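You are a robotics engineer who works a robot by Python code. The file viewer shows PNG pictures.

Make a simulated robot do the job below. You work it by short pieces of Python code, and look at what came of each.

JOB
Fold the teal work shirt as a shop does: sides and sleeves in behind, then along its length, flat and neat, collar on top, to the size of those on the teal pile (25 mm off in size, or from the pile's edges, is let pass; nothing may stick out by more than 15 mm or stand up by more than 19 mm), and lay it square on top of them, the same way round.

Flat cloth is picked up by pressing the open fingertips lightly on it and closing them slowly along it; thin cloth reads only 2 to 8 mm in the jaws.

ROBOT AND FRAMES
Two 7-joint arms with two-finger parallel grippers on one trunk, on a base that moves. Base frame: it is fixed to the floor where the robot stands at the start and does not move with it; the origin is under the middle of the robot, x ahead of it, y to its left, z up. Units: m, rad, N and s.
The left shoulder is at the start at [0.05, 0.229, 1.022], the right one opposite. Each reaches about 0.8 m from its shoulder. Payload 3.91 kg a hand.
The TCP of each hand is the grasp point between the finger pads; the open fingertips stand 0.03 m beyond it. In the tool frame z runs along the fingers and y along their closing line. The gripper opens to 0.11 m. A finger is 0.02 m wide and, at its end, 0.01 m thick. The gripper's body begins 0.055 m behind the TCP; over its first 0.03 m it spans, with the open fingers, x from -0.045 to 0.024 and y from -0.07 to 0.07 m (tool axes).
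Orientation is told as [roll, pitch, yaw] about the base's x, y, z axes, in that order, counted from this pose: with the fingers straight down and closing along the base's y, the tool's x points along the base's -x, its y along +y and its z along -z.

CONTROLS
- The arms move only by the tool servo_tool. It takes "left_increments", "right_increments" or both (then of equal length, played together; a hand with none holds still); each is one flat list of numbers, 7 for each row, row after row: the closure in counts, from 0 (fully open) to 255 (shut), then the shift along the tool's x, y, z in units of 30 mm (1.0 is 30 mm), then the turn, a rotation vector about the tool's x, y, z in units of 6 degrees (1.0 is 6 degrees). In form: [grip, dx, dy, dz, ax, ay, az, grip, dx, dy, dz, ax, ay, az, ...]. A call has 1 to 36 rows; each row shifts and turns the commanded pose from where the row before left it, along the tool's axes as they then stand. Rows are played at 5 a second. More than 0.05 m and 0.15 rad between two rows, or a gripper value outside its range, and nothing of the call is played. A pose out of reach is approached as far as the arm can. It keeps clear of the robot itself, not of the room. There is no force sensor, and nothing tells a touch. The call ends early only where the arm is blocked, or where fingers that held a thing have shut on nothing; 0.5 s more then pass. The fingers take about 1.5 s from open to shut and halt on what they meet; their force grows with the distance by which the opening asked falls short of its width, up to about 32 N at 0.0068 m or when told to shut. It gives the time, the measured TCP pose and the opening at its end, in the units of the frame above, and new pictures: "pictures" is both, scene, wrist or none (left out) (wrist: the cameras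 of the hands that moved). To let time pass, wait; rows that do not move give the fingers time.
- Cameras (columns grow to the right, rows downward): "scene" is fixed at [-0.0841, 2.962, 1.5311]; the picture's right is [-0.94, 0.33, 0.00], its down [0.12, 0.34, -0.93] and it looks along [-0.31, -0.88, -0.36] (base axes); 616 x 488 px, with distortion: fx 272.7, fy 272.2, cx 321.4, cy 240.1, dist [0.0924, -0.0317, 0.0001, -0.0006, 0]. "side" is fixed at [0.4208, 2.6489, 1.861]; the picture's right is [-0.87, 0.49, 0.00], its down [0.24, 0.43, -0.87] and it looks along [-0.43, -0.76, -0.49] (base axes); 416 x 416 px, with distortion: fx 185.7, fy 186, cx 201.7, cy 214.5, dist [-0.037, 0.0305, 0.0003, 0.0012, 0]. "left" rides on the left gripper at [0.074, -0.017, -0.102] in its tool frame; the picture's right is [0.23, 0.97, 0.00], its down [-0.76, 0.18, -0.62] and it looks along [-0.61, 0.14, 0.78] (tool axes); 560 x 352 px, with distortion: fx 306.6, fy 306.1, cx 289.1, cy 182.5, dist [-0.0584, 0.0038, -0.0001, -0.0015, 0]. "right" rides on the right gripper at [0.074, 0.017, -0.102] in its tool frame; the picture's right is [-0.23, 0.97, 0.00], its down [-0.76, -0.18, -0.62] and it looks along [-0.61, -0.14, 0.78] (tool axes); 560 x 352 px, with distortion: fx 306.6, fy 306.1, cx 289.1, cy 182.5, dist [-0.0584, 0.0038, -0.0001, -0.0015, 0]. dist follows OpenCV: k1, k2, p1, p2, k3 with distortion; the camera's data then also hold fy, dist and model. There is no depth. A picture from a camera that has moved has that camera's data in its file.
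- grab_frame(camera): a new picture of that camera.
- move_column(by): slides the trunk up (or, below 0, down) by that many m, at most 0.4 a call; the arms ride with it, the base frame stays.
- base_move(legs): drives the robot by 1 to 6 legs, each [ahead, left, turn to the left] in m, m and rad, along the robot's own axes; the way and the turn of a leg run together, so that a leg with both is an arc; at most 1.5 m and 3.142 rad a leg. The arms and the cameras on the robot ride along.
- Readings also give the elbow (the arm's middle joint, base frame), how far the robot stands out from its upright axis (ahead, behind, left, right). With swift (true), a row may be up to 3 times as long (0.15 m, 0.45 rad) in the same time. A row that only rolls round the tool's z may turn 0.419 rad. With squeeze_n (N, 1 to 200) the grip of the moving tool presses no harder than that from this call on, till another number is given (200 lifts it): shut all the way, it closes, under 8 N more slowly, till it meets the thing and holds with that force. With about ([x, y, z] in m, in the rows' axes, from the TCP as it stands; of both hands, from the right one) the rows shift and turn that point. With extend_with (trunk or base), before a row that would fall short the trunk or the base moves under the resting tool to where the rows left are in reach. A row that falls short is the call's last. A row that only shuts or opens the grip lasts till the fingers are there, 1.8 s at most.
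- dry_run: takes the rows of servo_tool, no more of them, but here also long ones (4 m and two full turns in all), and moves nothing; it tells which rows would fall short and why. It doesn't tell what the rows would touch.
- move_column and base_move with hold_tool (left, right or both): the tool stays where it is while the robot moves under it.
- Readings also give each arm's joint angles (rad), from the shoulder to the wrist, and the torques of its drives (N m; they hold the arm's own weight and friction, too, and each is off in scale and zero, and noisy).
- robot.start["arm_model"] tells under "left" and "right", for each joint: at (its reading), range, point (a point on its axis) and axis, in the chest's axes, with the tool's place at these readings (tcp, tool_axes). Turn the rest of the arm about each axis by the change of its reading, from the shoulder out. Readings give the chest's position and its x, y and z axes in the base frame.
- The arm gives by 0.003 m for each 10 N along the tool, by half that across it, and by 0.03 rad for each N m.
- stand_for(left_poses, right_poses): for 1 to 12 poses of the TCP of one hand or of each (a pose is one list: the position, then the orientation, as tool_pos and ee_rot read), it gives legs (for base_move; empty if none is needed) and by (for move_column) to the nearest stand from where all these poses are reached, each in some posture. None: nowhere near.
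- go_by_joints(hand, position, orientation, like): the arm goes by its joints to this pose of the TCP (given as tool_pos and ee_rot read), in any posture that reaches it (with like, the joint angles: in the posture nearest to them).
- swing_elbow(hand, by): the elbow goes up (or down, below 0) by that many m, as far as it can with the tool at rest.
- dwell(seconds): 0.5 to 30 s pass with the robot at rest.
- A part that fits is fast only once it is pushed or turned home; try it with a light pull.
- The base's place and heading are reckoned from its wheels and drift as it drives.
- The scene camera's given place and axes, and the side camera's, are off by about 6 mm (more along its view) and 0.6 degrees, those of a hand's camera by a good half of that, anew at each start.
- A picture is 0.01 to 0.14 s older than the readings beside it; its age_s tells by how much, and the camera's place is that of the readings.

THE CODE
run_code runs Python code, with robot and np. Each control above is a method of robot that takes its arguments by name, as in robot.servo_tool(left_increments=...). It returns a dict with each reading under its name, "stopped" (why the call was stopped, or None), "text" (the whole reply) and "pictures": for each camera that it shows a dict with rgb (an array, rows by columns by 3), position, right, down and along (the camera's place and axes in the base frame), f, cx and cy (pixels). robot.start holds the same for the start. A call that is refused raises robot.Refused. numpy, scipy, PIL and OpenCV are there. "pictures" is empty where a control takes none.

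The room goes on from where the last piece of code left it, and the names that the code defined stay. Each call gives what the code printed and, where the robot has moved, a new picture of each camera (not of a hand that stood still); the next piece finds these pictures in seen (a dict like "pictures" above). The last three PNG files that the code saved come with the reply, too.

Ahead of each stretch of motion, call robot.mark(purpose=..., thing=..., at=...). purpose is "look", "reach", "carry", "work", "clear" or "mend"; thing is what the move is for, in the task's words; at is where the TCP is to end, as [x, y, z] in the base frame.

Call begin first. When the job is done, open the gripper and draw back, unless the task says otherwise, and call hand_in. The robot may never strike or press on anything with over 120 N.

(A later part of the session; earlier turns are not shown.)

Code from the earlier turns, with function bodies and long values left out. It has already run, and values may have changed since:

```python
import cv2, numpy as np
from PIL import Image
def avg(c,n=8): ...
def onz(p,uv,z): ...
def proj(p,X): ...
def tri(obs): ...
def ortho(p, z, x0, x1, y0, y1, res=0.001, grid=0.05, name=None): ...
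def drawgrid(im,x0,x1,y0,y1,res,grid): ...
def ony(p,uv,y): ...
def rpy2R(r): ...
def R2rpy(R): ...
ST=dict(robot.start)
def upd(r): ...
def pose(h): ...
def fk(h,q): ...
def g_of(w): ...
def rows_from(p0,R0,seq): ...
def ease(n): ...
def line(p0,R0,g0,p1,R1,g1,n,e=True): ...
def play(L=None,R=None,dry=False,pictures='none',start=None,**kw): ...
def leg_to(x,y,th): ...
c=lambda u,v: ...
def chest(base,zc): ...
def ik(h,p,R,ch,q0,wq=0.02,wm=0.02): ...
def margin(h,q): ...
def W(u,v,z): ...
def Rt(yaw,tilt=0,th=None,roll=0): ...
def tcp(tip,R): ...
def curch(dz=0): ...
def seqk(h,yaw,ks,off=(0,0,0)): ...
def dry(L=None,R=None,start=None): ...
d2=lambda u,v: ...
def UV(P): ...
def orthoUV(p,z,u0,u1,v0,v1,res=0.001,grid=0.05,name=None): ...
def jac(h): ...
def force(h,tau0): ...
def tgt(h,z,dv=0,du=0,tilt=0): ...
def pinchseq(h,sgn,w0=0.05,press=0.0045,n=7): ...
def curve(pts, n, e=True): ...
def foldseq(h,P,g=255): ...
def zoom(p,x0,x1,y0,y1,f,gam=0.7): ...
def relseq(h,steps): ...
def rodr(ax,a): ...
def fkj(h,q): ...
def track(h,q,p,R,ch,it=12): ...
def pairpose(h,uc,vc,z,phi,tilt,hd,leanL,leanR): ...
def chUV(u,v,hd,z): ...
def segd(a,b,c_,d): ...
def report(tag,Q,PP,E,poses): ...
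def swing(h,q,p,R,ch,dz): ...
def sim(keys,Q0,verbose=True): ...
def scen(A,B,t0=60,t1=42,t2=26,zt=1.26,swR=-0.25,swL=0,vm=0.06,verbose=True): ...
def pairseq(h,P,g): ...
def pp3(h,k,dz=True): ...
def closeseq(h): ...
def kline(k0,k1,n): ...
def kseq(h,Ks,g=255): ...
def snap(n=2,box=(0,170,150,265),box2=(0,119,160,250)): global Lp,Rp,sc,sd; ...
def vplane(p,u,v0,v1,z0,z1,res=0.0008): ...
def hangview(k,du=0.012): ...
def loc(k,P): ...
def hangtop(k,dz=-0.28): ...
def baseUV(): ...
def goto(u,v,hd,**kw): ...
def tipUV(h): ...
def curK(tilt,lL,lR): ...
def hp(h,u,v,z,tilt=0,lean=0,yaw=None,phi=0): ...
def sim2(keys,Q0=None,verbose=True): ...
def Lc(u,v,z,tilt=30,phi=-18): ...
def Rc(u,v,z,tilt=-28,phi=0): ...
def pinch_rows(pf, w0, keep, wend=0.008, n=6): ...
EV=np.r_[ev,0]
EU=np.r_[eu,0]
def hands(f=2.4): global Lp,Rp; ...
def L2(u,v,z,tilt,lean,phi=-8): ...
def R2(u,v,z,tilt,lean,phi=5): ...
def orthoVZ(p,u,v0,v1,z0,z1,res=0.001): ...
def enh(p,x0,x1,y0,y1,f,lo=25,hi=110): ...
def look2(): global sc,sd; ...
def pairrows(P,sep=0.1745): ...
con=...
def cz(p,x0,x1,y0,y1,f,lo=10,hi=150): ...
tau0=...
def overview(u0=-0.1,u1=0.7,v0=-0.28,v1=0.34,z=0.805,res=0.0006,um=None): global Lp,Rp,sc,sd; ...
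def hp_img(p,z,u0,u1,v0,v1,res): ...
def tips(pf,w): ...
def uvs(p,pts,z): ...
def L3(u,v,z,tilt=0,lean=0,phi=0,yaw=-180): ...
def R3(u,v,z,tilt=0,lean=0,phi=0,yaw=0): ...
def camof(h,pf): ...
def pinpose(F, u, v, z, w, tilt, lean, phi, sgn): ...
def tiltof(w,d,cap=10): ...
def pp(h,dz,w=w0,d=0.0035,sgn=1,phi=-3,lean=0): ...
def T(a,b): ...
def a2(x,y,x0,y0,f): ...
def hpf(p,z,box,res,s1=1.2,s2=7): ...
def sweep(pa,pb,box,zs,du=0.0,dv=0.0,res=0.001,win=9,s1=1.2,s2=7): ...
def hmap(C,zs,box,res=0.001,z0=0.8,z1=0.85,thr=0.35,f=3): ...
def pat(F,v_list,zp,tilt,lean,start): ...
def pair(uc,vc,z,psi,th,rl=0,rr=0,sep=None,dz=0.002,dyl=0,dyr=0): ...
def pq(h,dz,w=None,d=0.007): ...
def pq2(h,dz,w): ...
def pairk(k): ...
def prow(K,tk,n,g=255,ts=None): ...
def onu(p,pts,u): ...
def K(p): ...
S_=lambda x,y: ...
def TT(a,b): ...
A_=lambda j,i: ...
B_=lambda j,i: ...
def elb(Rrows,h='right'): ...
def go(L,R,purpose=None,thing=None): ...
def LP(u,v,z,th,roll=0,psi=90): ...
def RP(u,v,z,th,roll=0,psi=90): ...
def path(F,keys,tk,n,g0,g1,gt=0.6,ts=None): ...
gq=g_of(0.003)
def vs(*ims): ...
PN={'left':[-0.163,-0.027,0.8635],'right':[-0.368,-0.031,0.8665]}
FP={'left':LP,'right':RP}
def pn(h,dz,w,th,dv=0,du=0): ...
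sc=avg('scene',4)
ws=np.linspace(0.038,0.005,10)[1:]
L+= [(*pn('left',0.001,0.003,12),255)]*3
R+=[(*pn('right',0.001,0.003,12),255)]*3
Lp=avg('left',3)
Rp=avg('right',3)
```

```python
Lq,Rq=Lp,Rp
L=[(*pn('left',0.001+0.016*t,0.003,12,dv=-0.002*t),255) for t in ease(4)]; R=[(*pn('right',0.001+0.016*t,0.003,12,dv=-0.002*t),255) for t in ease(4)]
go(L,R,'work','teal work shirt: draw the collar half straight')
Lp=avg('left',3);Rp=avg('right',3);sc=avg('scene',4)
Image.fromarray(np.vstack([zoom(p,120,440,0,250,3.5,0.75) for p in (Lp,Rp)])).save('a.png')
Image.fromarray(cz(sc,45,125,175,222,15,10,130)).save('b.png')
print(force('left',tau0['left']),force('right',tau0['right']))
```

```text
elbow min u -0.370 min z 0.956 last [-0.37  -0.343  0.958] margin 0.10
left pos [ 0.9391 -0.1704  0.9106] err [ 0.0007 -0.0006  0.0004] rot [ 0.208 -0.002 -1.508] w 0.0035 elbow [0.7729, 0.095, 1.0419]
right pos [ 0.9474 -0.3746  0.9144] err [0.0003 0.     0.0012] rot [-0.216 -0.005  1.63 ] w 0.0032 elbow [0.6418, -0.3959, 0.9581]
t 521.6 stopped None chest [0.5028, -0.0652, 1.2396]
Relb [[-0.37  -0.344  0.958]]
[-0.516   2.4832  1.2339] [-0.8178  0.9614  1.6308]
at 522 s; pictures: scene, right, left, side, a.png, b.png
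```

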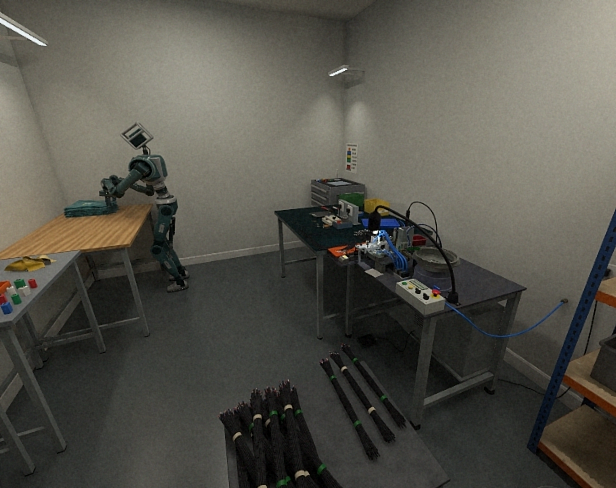

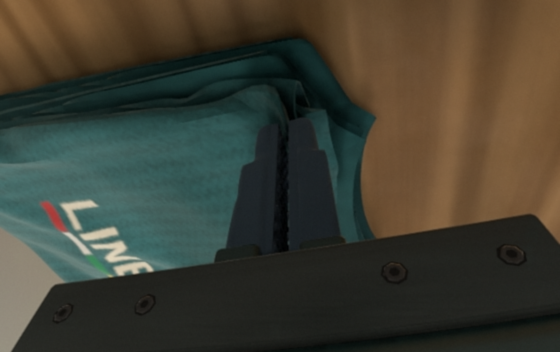

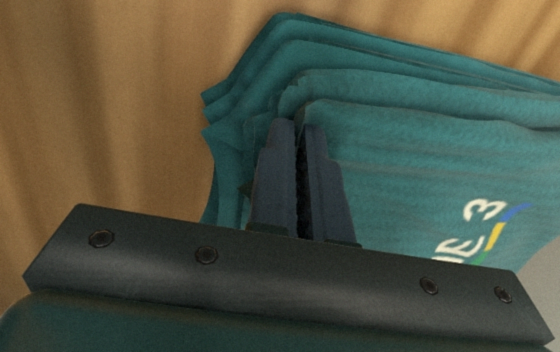

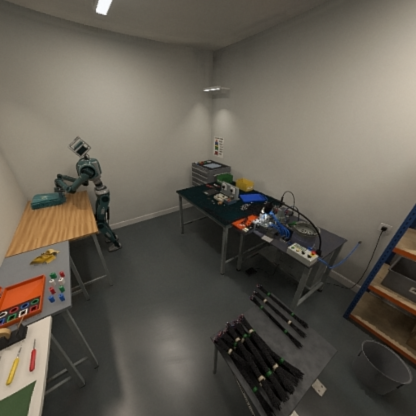

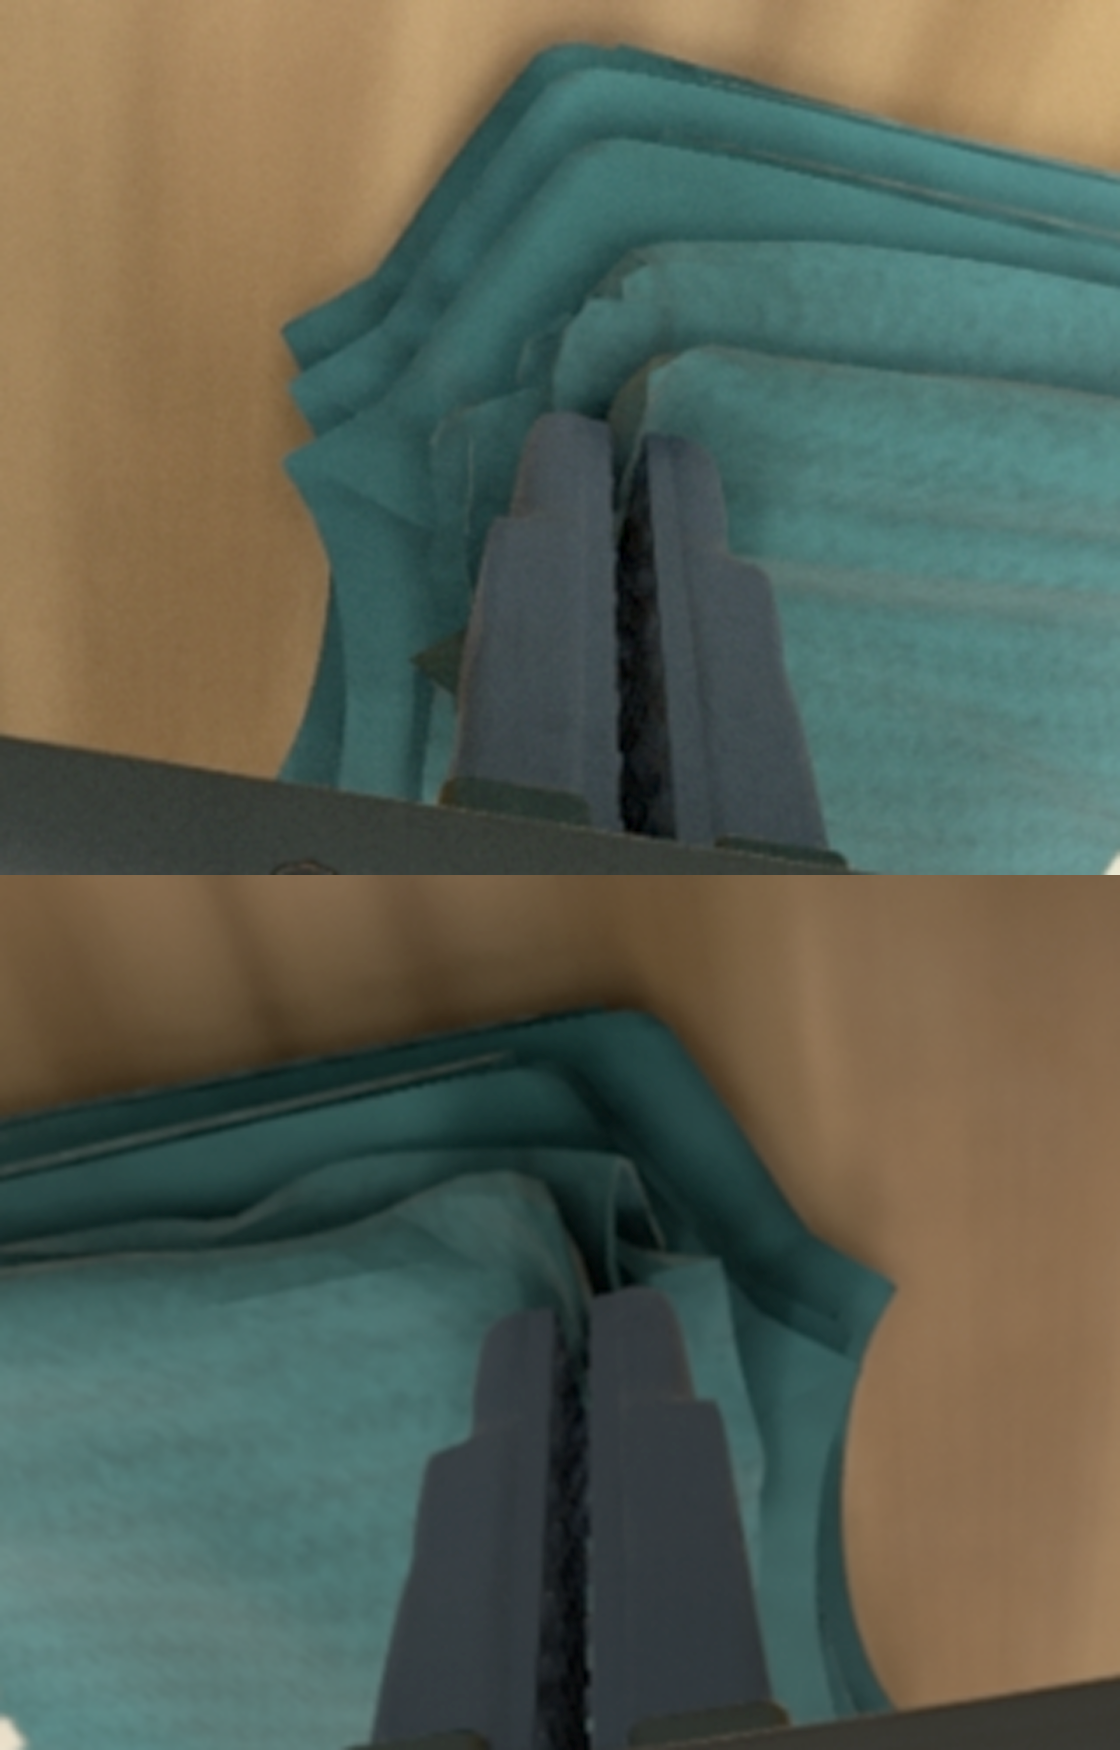

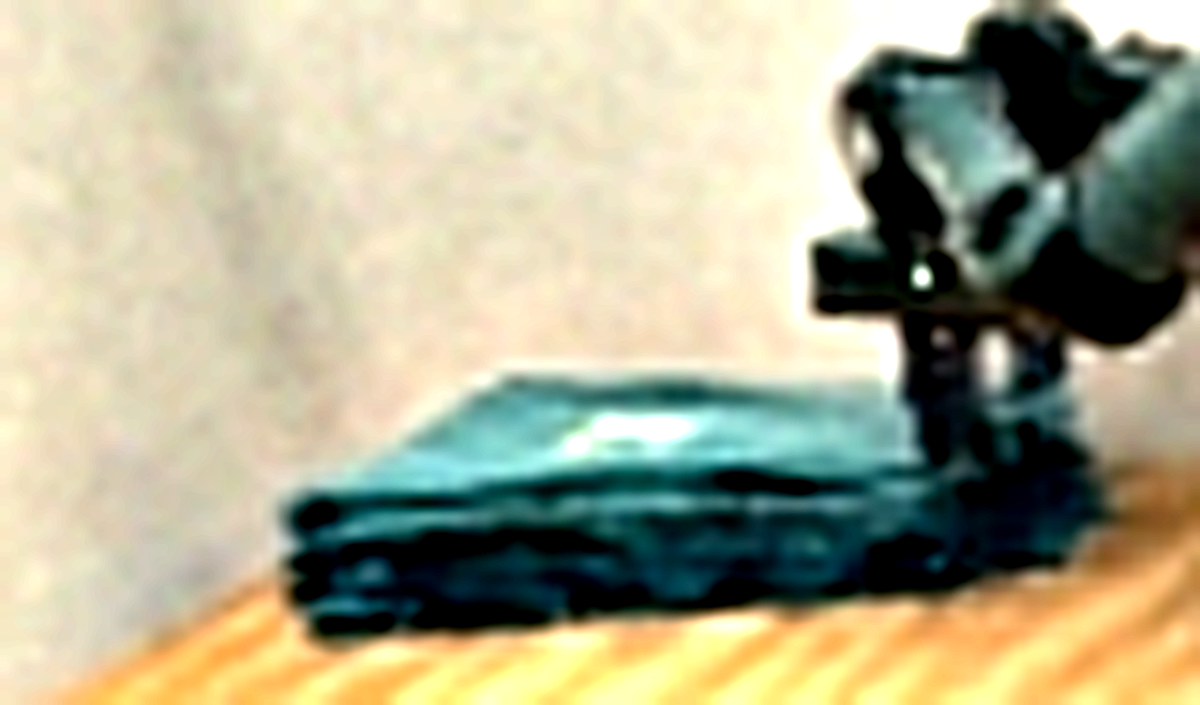

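```python
def zp(pts,x0=120,y0=0,f=3.5,off=0): return [((x+0.5)/f-0.5+x0,(y-off+0.5)/f-0.5+y0) for x,y in pts]
print('L pile top corner/tip',uvs(Lp,zp([(620,140),(285,462),(1000,225)]),0.848))
for z in (0.865,0.875): print('L hem',z,uvs(Lp,zp([(640,245),(435,440),(1000,265),(530,345)]),z))
for z in (0.88,0.89): print('L top',z,uvs(Lp,zp([(700,348),(1100,395),(412,660)]),z))
print('R pile',uvs(Rp,zp([(560,1065),(860,1360),(300,1125)],off=875),0.85),uvs(Rp,zp([(640,1010),(895,1285)],off=875),0.815))
for z in (0.865,0.875): print('R hem',z,uvs(Rp,zp([(625,1160),(720,1262),(400,1152),(762,1480)],off=875),z))
for z in (0.88,0.89): print('R top',z,uvs(Rp,zp([(520,1175),(20,1275),(300,1245)],off=875),z))
s=lambda x,y:((x+0.5)/15-0.5+45,(y+0.5)/15-0.5+175)
print('fold L',onu(sc,[s(282,515),s(288,570),s(305,625),s(248,522)],-0.125))
print('fold R',onu(sc,[s(500,382),s(460,385)],-0.39))
```

```text
L pile top corner/tip [[-0.127, -0.025], [-0.186, -0.068], [-0.128, 0.042]]
L hem 0.865 [[-0.136, -0.024], [-0.17, -0.047], [-0.13, 0.033], [-0.153, -0.036]]
L hem 0.875 [[-0.133, -0.027], [-0.164, -0.049], [-0.127, 0.025], [-0.148, -0.038]]
L top 0.88 [[-0.143, -0.017], [-0.141, 0.049], [-0.201, -0.048]]
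L top 0.89 [[-0.139, -0.021], [-0.137, 0.039], [-0.192, -0.05]]
R pile [[-0.398, -0.025], [-0.342, -0.064], [-0.396, 0.021]] [[-0.395, -0.031], [-0.336, -0.07]]
R hem 0.865 [[-0.388, -0.036], [-0.37, -0.047], [-0.394, -0.003], [-0.329, -0.047]]
R hem 0.875 [[-0.392, -0.039], [-0.375, -0.049], [-0.398, -0.008], [-0.337, -0.049]]
R top 0.88 [[-0.394, -0.026], [-0.39, 0.061], [-0.388, 0.01]]
R top 0.89 [[-0.397, -0.029], [-0.394, 0.051], [-0.393, 0.003]]
fold L [[-0.125  0.265  0.866]
 [-0.125  0.271  0.834]
 [-0.125  0.272  0.8  ]
 [-0.125  0.28   0.864]]
fold R [[-0.39   0.233  0.886]
 [-0.39   0.253  0.886]]
at 522 s; pictures: none, as the robot has not moved
```

```python
def pf(h,dz,w,th,dv=0,du=0):
    # far finger's inner edge is the reference
    u,v,z=PN[h]; p,Rr=FP[h](u+du,v+dv,z+dz,th); ax=Rr[:,1]*np.sign(Rr[:,1]@EV)
    return p-ax*w/2+ax*0.003,Rr
DU={'left':0.007,'right':-0.001}
rows={}
for h in ('left','right'):
    r=[(*pf(h,0.017-0.009*t,0.003,12,dv=-0.002,du=DU[h]*t),255) for t in ease(4)]
    for i,w in enumerate([0.008,0.014,0.020,0.026,0.030]):
        r.append((*pf(h,0.008+0.0016*(i+1),w,12,dv=-0.002-0.001*(i+1),du=DU[h]),g_of(w)))
    r.append(r[-1])
    rows[h]=r
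go(rows['left'],rows['right'],'work','teal work shirt: set the shoulders down')
Lp=avg('left',3);Rp=avg('right',3);sc=avg('scene',4)
Image.fromarray(np.vstack([zoom(p,120,440,0,250,3.5,0.75) for p in (Lp,Rp)])).save('a.png')
Image.fromarray(cz(sc,45,125,175,222,15,10,130)).save('b.png')
```

```text
elbow min u -0.372 min z 0.955 last [-0.372 -0.361  0.955] margin 0.10
left pos [ 0.9202 -0.1637  0.9066] err [0.0004 0.0002 0.0003] rot [ 0.21  -0.005 -1.508] w 0.0306 elbow [0.766, 0.1059, 1.0309]
right pos [ 0.9295 -0.3773  0.9104] err [ 0.0005 -0.0005  0.0011] rot [-0.216 -0.005  1.63 ] w 0.0302 elbow [0.6249, -0.3951, 0.9529]
t 523.8 stopped None chest [0.5028, -0.0652, 1.2395]
Relb [[-0.368 -0.361  0.953]]
at 524 s; pictures: scene, right, left, side, a.png, b.png
```

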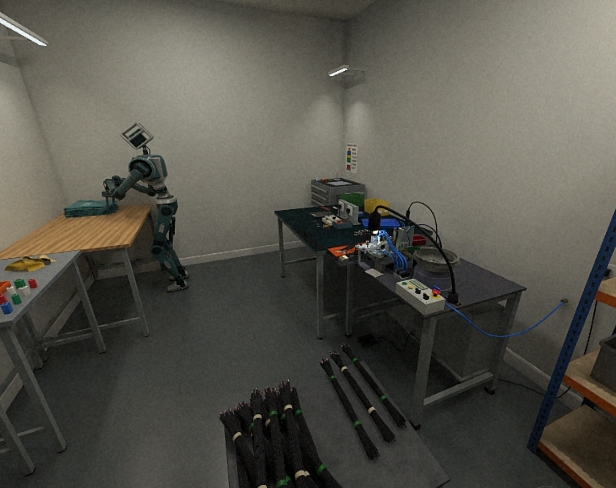

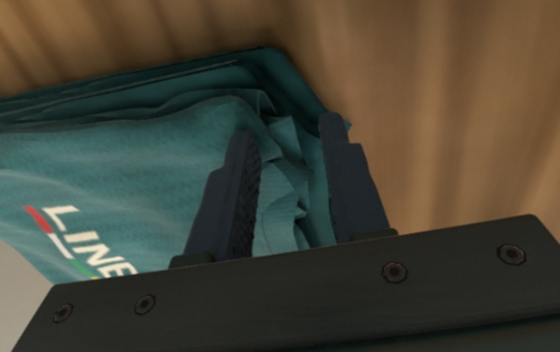

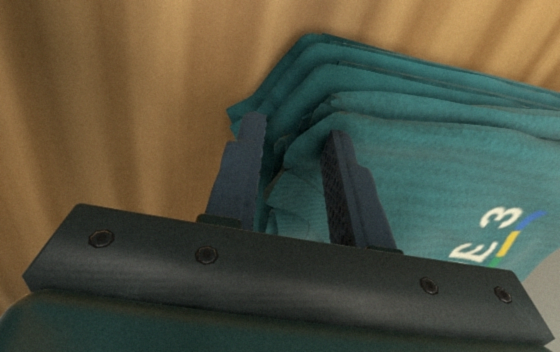

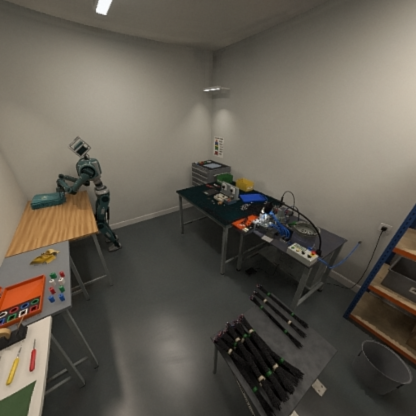

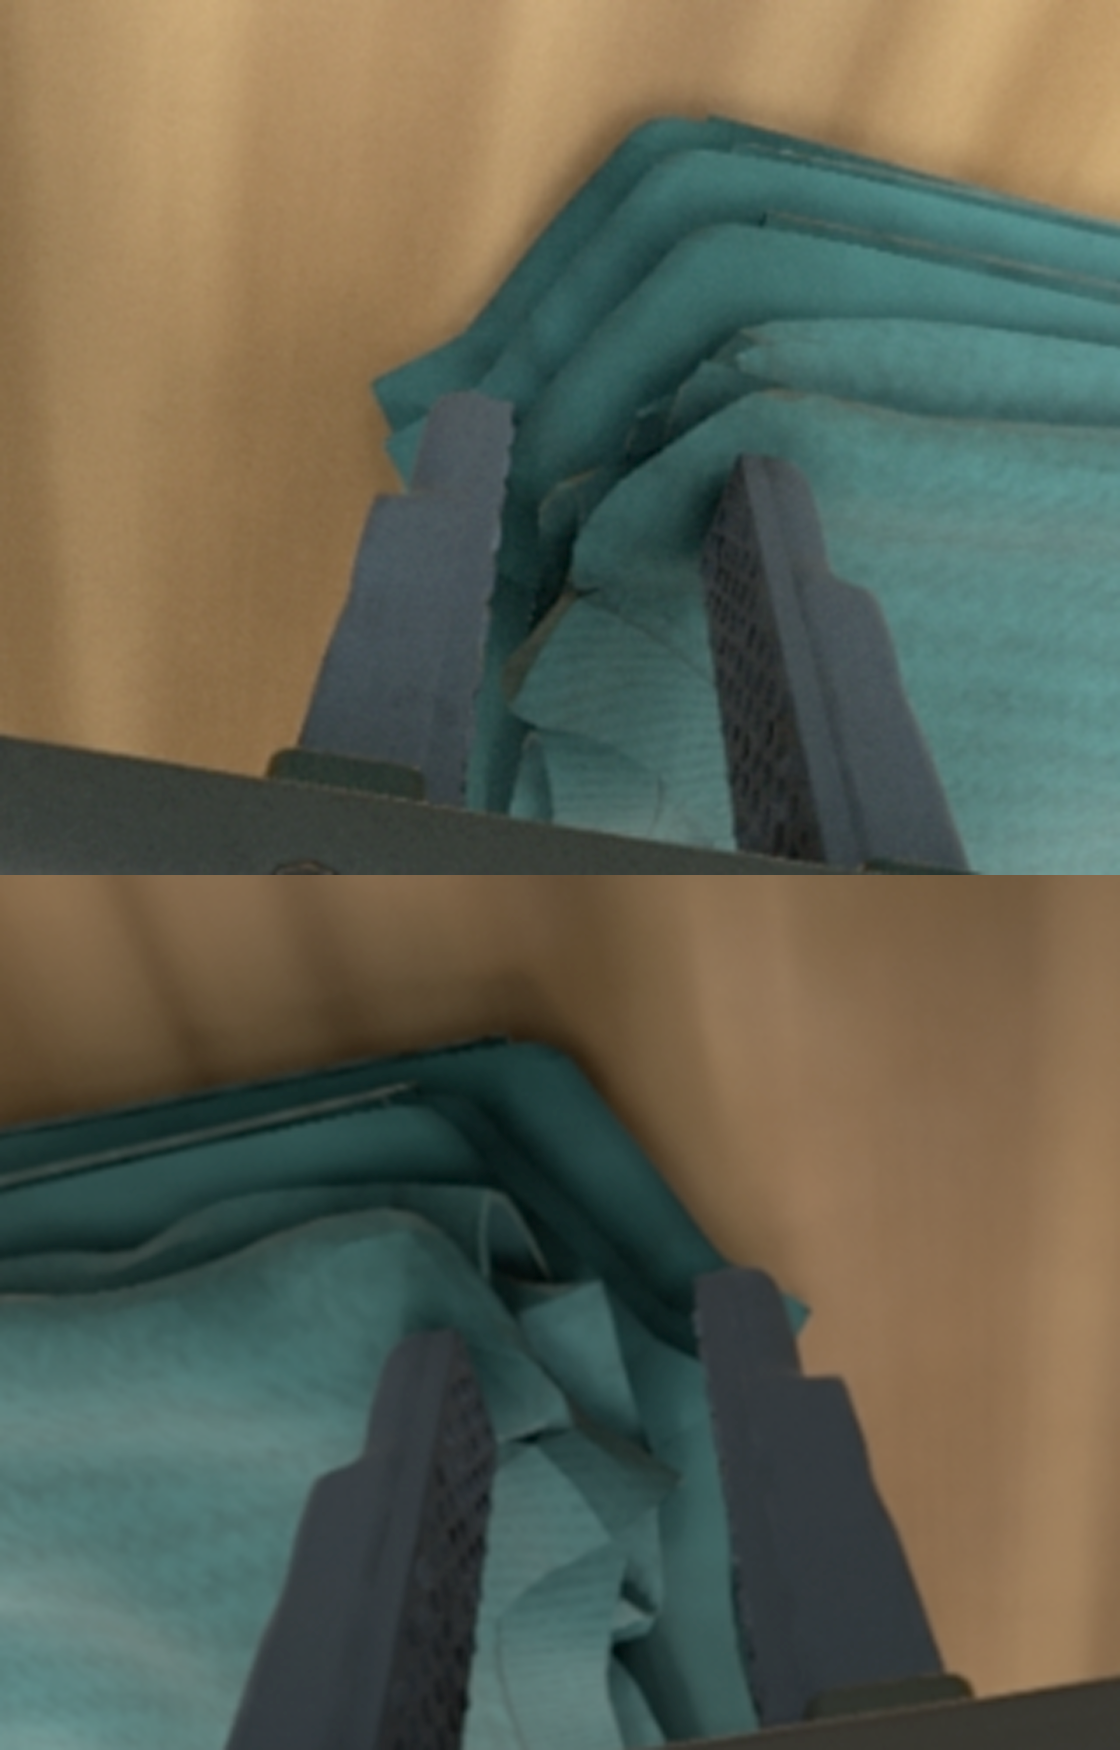

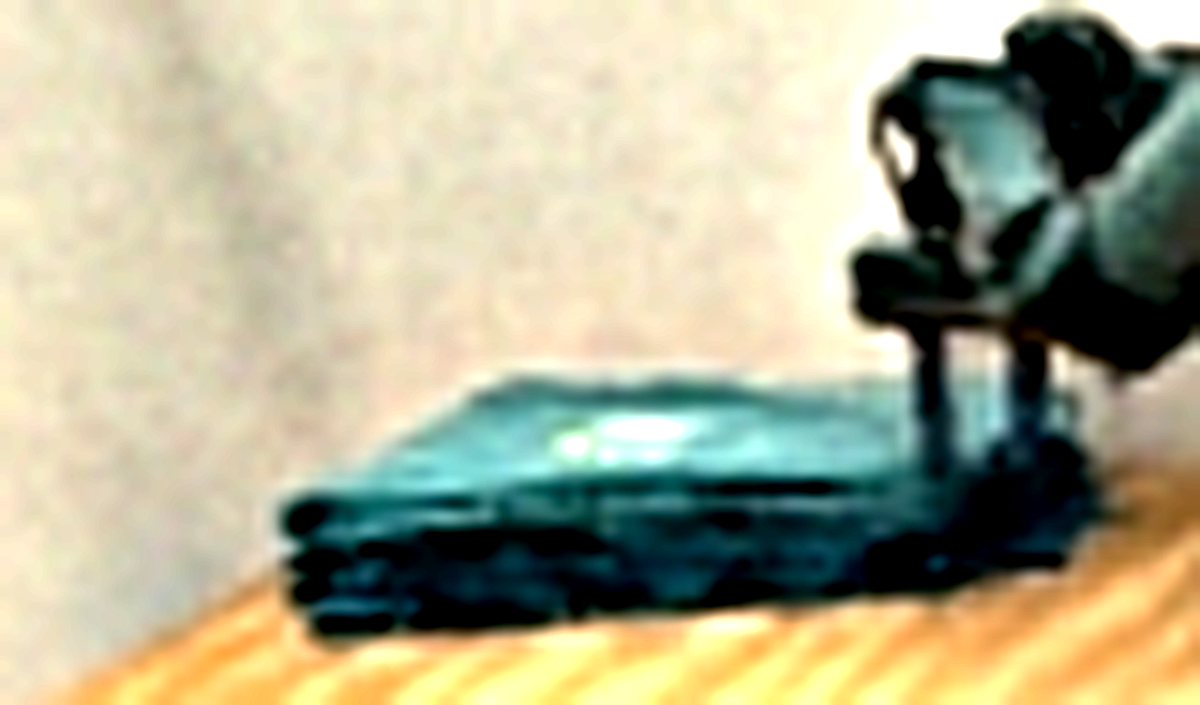

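```python
tl=tipUV('left');tr=tipUV('right');print(tl,tr)
L=path(LP,[[tl[0],tl[1],tl[2],12],[tl[0],tl[1]-0.002,tl[2]+0.035,16],[-0.165,-0.01,0.985,42]],[0,0.3,1],10,g_of(0.03),g_of(0.09))
R=path(RP,[[tr[0],tr[1],tr[2],12],[tr[0],tr[1]-0.002,tr[2]+0.035,16],[-0.355,-0.01,0.985,42]],[0,0.3,1],10,g_of(0.03),g_of(0.09))
go(L,R,'clear','teal work shirt')
Lp=avg('left',3);Rp=avg('right',3);sc=avg('scene',4)
Image.fromarray(np.vstack([zoom(p,0,560,0,290,2.4,0.8) for p in (Lp,Rp)])).save('a.png')
Image.fromarray(cz(sc,45,125,175,222,15,10,130)).save('b.png')
```

```text
[-0.1559 -0.0453  0.8773] [-0.3694 -0.0491  0.8811]
elbow min u -0.372 min z 0.945 last [-0.353 -0.379  0.945] margin 0.04
left pos [ 0.9427 -0.172   1.0082] err [ 0.0005 -0.0005  0.0009] rot [ 0.74  -0.003 -1.51 ] w 0.0901 elbow [0.7962, 0.1091, 1.067]
right pos [ 0.9539 -0.3616  1.0086] err [-0.0001 -0.0004  0.0013] rot [-0.737 -0.002  1.63 ] w 0.0907 elbow [0.597, -0.4319, 0.965]
t 526.3 stopped None chest [0.5028, -0.0652, 1.2398]
Relb [[-0.403 -0.391  0.965]]
at 526 s; pictures: scene, right, left, side, a.png, b.png
```

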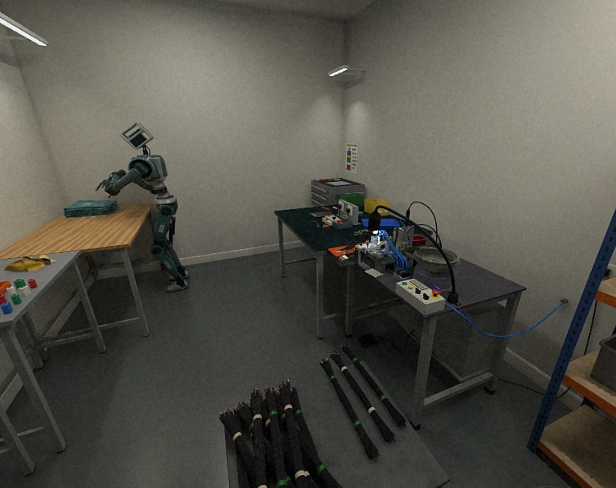

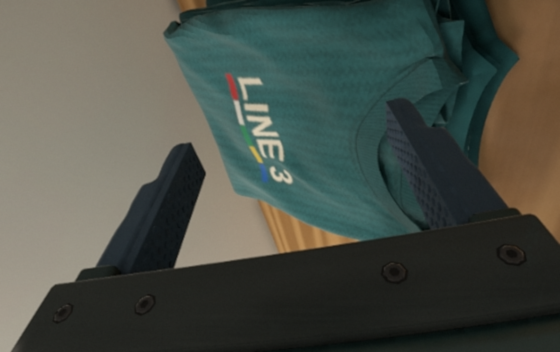

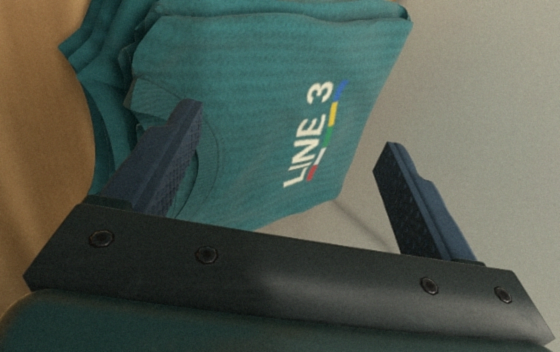

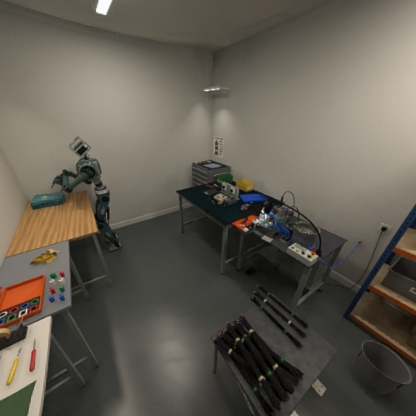

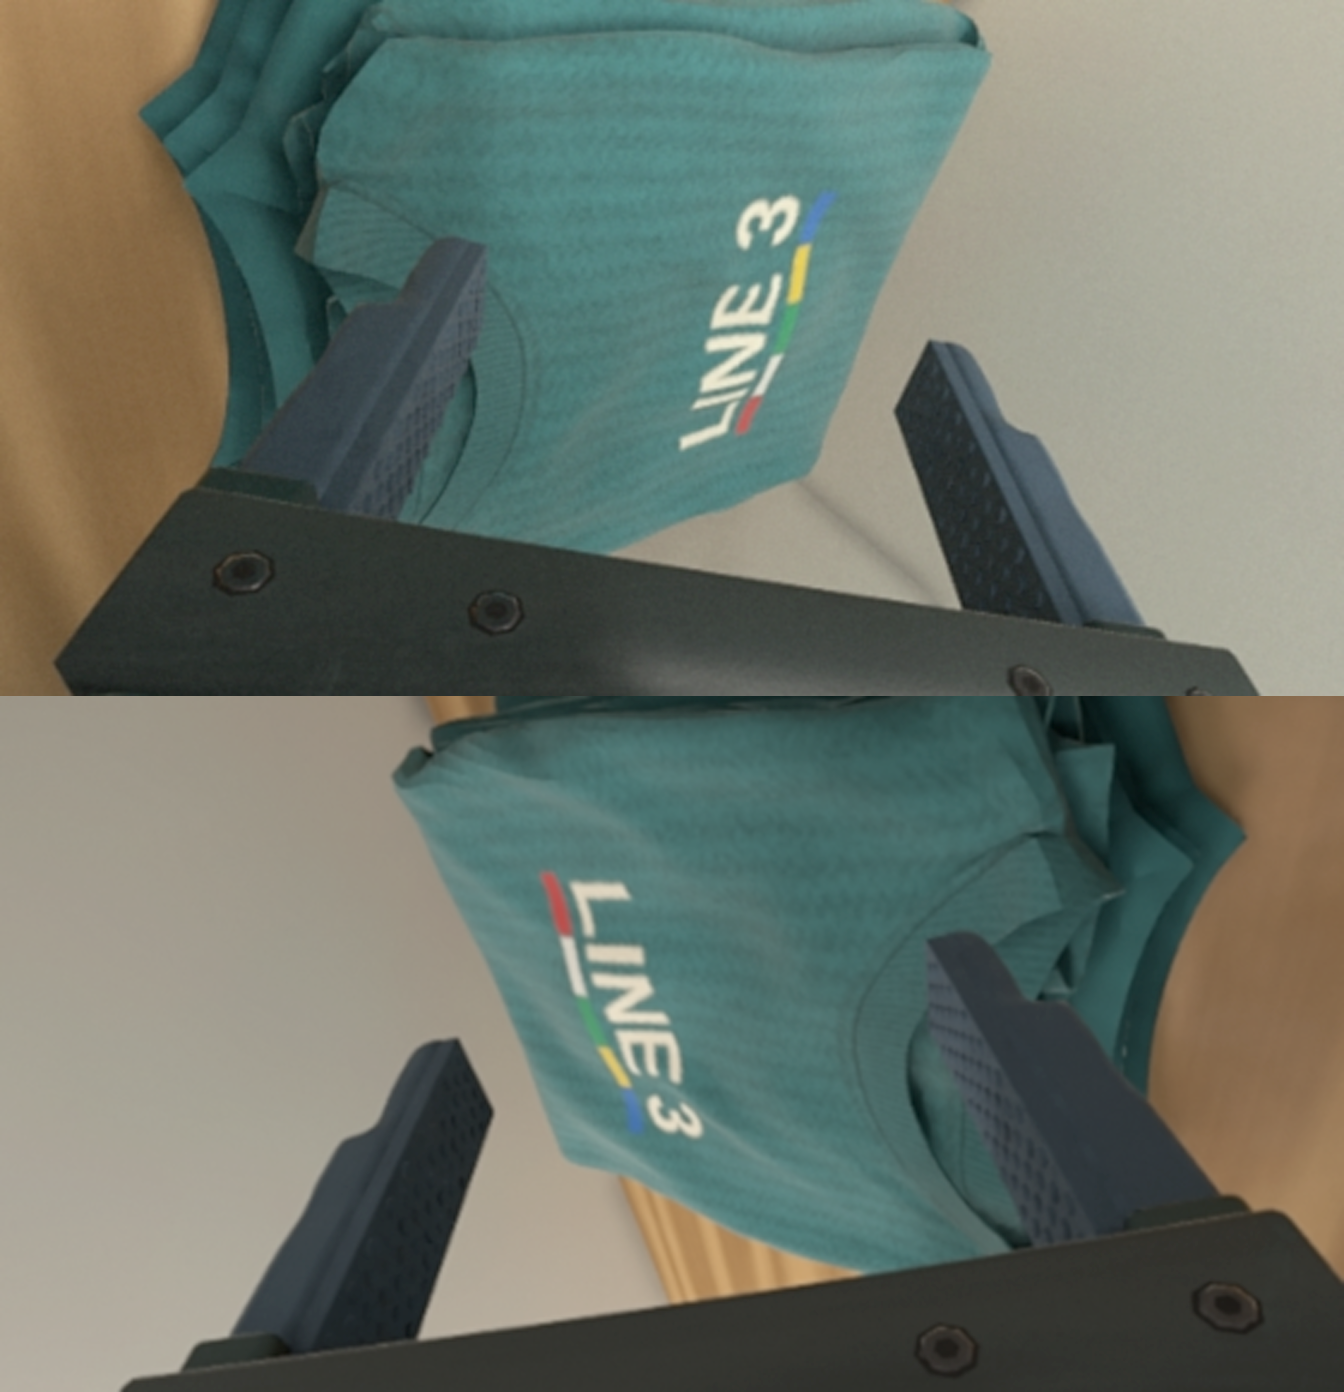

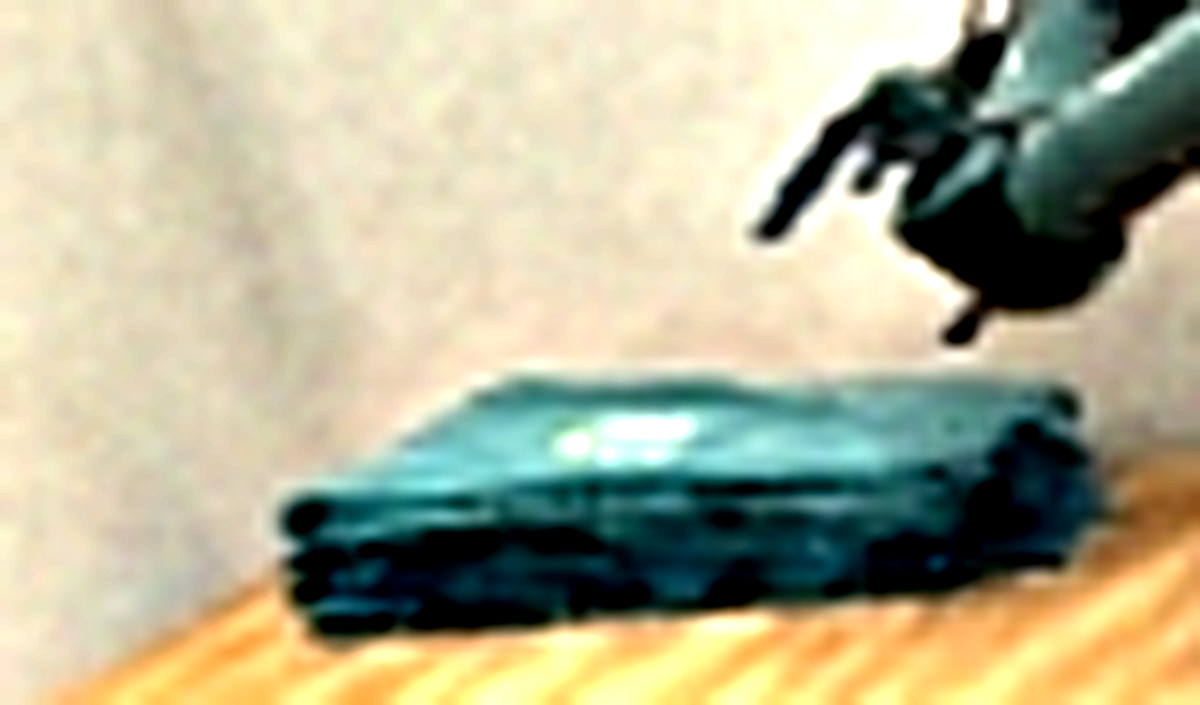

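```python
z_=lambda x,y,off=0:((x+0.5)/2.4-0.5,(y-off+0.5)/2.4-0.5)
for n,a,b in [('far L',(990,52),(565,1158)),('far R',(810,474),(394,778)),('red end',(741,433),(548,874)),('blue end',(830,194),(637,1133)),('L top',(681,443),(627,888)),('yellow/green',(791,304),(603,1047)),('seam',(524,365),(852,1040))]:
    print(n,TT(z_(*a),z_(*b,696)))
print(ST['right_joint angles'],ST['left_joint angles'])
```

```text
far L ([-0.1279, 0.2703, 0.8905], [2.5, 1.0, 1.8, -0.7])
far R ([-0.3857, 0.2419, 0.9052], [1.3, 0.6, 2.0, -0.6])
red end ([-0.3364, 0.1719, 0.889], [1.4, 0.5, 1.8, -0.6])
blue end ([-0.1917, 0.1669, 0.8948], [1.5, 0.6, 1.3, -0.4])
L top ([-0.3305, 0.1278, 0.8837], [1.1, 0.3, 1.4, -0.4])
yellow/green ([-0.2485, 0.1682, 0.8947], [2.0, 0.7, 2.0, -0.6])
seam ([-0.2666, 0.0374, 0.8664], [2.0, 0.3, 2.1, -0.2])
[0.037, 0.464, 0.129, 2.283, 0.452, -1.566, -1.377] [0.949, -0.15, -1.333, 1.628, 0.171, -1.833, -0.178]
at 526 s; pictures: none, as the robot has not moved
```

```python
print([ (j['range']) for j in robot.start['arm_model']['right']['joints']] if 'joints' in robot.start['arm_model']['right'] else robot.start['arm_model']['right'])
for psi in (90,45,0,180):
    p,Rr=RP(-0.37,0.25,0.9,45,0,psi); print(psi,np.round([Rr[:,i]@EU for i in range(3)],2),np.round([Rr[:,i]@EV for i in range(3)],2),np.round(Rr[2],2))
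```

```text
{'at': [2.27521, 0.24801, -1.59139, 1.59383, -0.88418, 1.69908, -1.75214], 'range': [[-1.15192, 2.96706], [-0.40143, 2.56563], [-2.56563, 2.56563], [0.03491, 2.51327], [-2.86234, 2.86234], [-2.00713, 2.00713], [-3.00197, 3.00197]], 'point': [[0.05, -0.1646, 0.0], [0.05, -0.229, 0.0], [0.1187, -0.2518, 0.0584], [0.283, -0.2857, 0.1975], [0.3155, -0.1966, 0.2224], [0.3529, 0.0022, 0.2487], [0.353, 0.0022, 0.1937]], 'axis': [[0.0, -1.0, 0.0], [0.6476, 0.0, -0.762], [0.7387, -0.2456, 0.6278], [-0.6436, 0.02, 0.7651], [0.1833, 0.9746, 0.1287], [-0.9827, 0.1853, -0.0029], [0.003, 0.0002, -1.0]], 'slides': [False, False, False, False, False, False, False], 'tcp': [0.3534, 0.0022, 0.0587], 'tool_axes': [[-1.0, 0.005, -0.003], [0.005, 1.0, 0.0003], [0.003, 0.0002, -1.0]]}
90 [-1.  0.  0.] [-0.   -0.71  0.71] [ 0.   -0.71 -0.71]
45 [-0.71  0.5  -0.5 ] [-0.71 -0.5   0.5 ] [ 0.   -0.71 -0.71]
0 [-0.    0.71 -0.71] [-1.  0. -0.] [-0.   -0.71 -0.71]
180 [-0.   -0.71  0.71] [ 1. -0.  0.] [-0.   -0.71 -0.71]
at 526 s; pictures: none, as the robot has not moved
```

```python
R=path(RP,[[-0.355,-0.01,0.985,42],[-0.365,0.14,0.965,44],[-0.372,0.248,0.928,45]],[0,0.55,1],10,g_of(0.09),gq)
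go(None,R,'reach','teal work shirt: the fold')
Rp=avg('right',3);Lp=avg('left',3)
Image.fromarray(np.vstack([zoom(p,0,560,0,290,2.4,0.7) for p in (Lp,Rp)])).save('a.png')
print(force('right',tau0['right']),ST['right_joint angles'])
```

```text
elbow min u -0.403 min z 0.966 last [-0.355 -0.204  1.034] margin 0.30
right pos [ 1.2117 -0.3625  0.9516] err [ 0.0003 -0.0003  0.0024] rot [-0.787 -0.001  1.634] w 0.0038 elbow [0.7811, -0.3729, 1.036]
t 528.8 stopped None chest [0.5028, -0.0652, 1.2399]
Relb [[-0.356 -0.203  1.036]]
[-13.3154  -1.1047  -1.3469] [0.747, 0.304, -0.159, 1.077, 0.368, -1.016, -1.609]
at 529 s; pictures: scene, right, side, a.png
```

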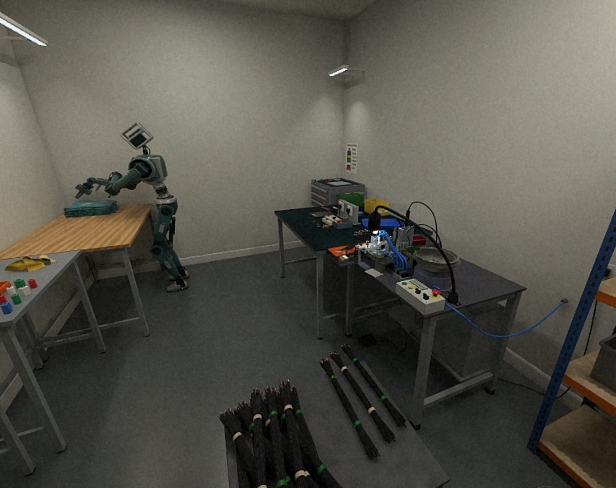

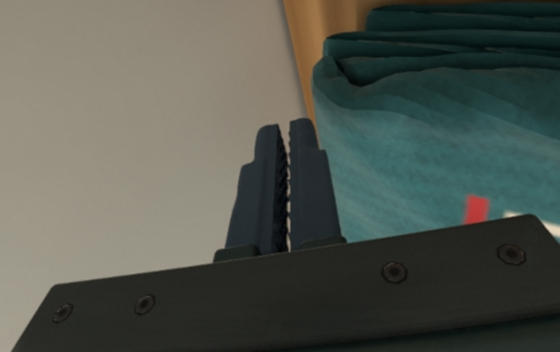

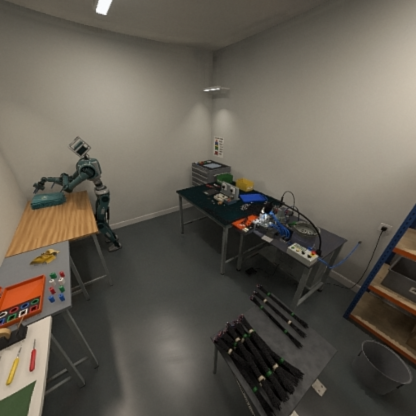

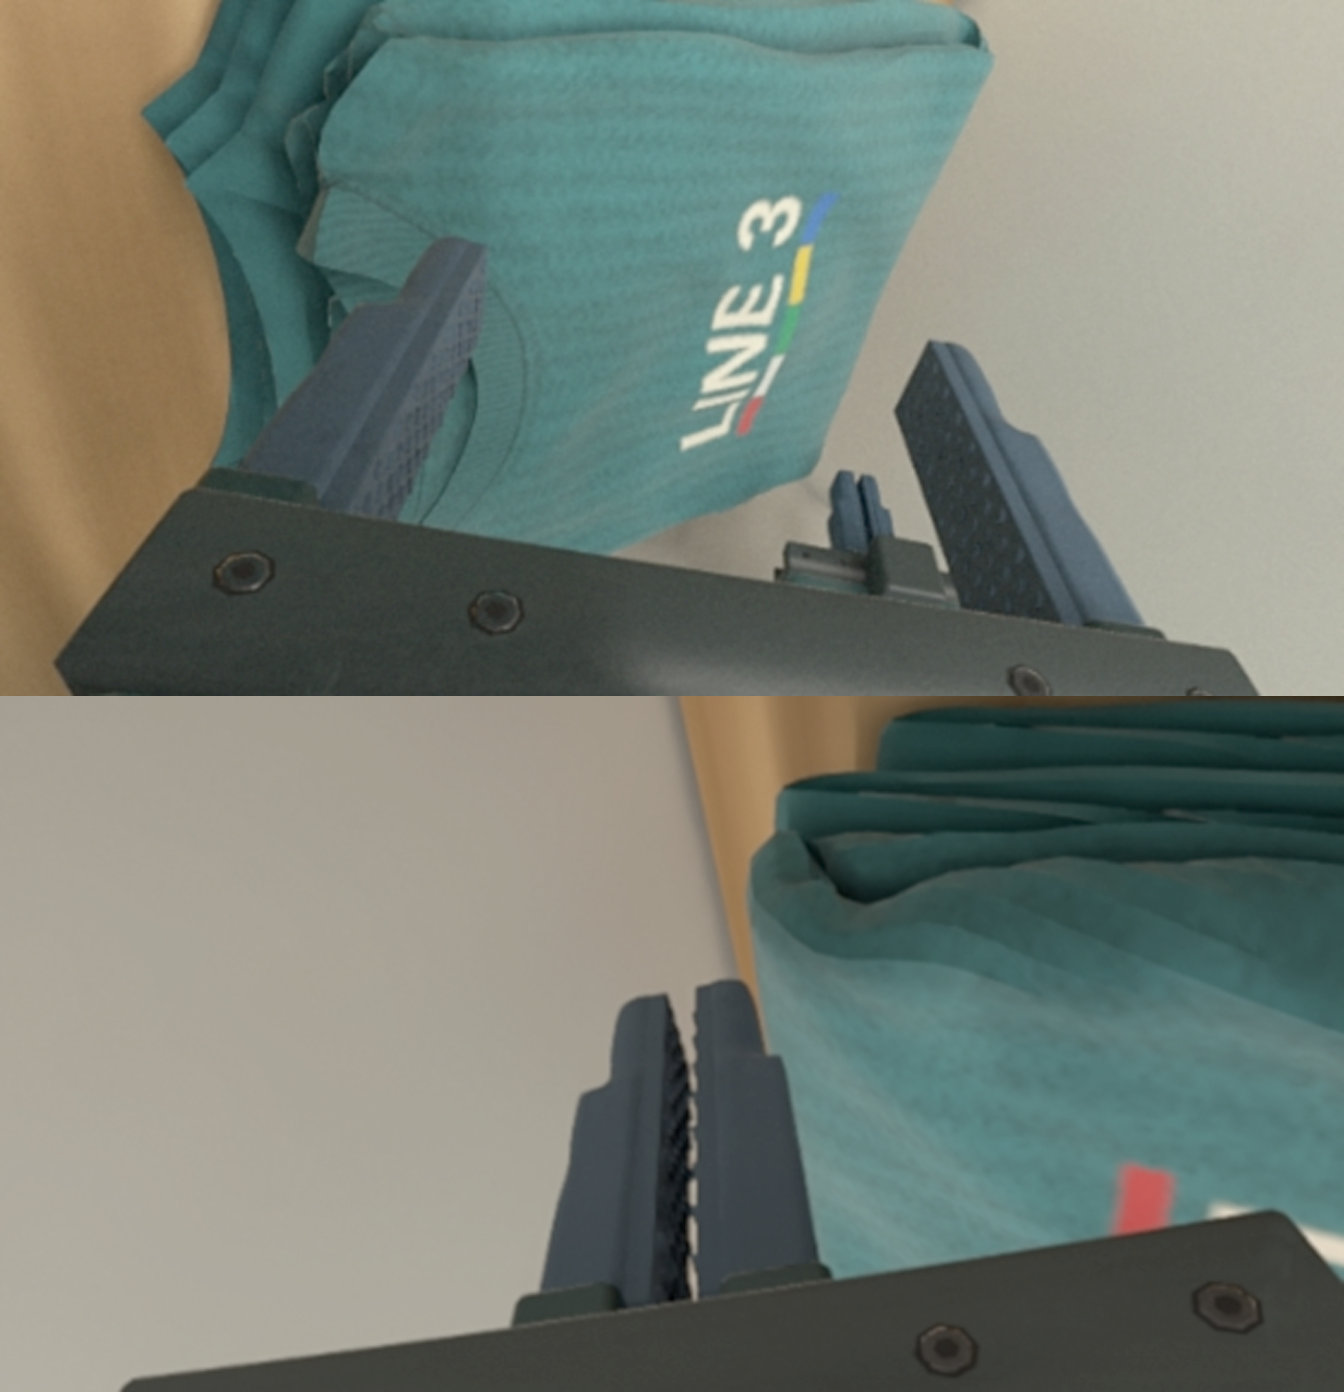

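```python
zr=lambda pts:[z_(x,y,696) for x,y in pts]
print('pile top corner',uvs(Rp,zr([(780,795),(776,835),(900,795),(1300,805)]),0.845))
print('pile low',uvs(Rp,zr([(882,725),(877,765)]),0.812))
for u in(-0.392,-0.385):
    print(u,onu(Rp,zr([(790,833),(752,865),(750,900),(820,950),(865,902),(1050,858),(830,845),(1000,825)]),u).tolist())
Image.fromarray(con(zoom(Rp,290,560,0,150,5,1.0).astype(np.float32),10,130)).save('a.png')
print(UV(np.array(Rp['position'])))
```

```text
pile top corner [[-0.389, 0.293], [-0.377, 0.297], [-0.39, 0.253], [-0.391, 0.169]]
pile low [[-0.398, 0.279], [-0.387, 0.282]]
-0.392 [[-0.392, 0.261, 0.879], [-0.392, 0.257, 0.897], [-0.392, 0.244, 0.913], [-0.392, 0.217, 0.925], [-0.392, 0.221, 0.907], [-0.392, 0.199, 0.882], [-0.392, 0.246, 0.884], [-0.392, 0.215, 0.868]]
-0.385 [[-0.385, 0.276, 0.862], [-0.385, 0.271, 0.883], [-0.385, 0.257, 0.9], [-0.385, 0.227, 0.914], [-0.385, 0.231, 0.894], [-0.385, 0.206, 0.865], [-0.385, 0.259, 0.868], [-0.385, 0.225, 0.849]]
[[-0.4466  0.1435  1.0111]]
at 529 s; pictures: a.png
```

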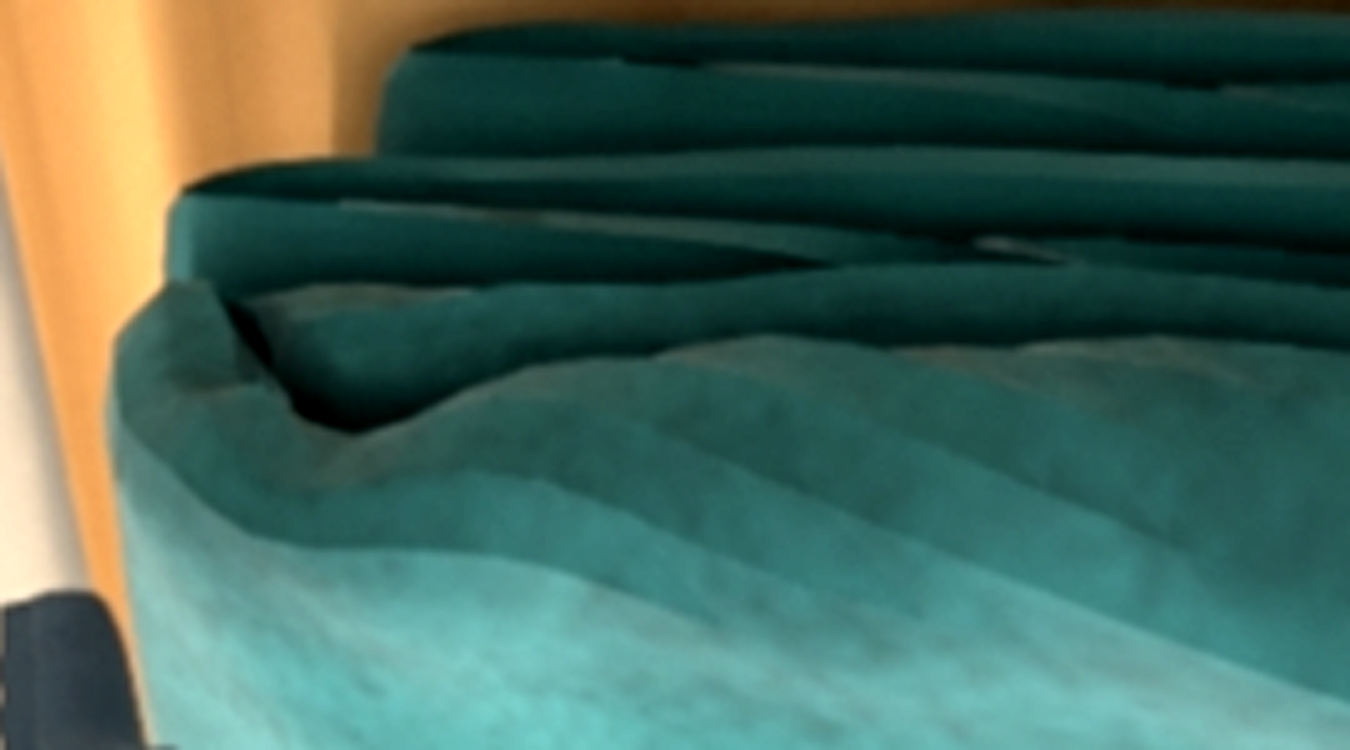

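```python
tauF=np.array(ST['right_joint torques'])
R=path(RP,[[-0.372,0.248,0.928,45],[-0.373,0.254,0.905,45],[-0.374,0.268,0.876,45]],[0,0.4,1],7,gq,gq)
go(None,R,'work','teal work shirt: press the fold flat')
Rp=avg('right',3);Lp=avg('left',3)
Image.fromarray(np.vstack([zoom(p,0,560,0,290,2.4,0.7) for p in (Lp,Rp)])).save('a.png')
print(force('right',tauF),tipUV('right'))
```

```text
elbow min u -0.355 min z 1.035 last [-0.342 -0.186  1.049] margin 0.66
right pos [ 1.2315 -0.3631  0.9004] err [ 0.     -0.0001  0.0032] rot [-0.789 -0.002  1.634] w 0.0037 elbow [0.797, -0.359, 1.0491]
t 530.7 stopped None chest [0.5024, -0.0651, 1.2399]
Relb [[-0.343 -0.187  1.049]]
[-1.6215 -0.5256  1.6049] [-0.374   0.2681  0.8793]
at 532 s; pictures: scene, right, side, a.png
```

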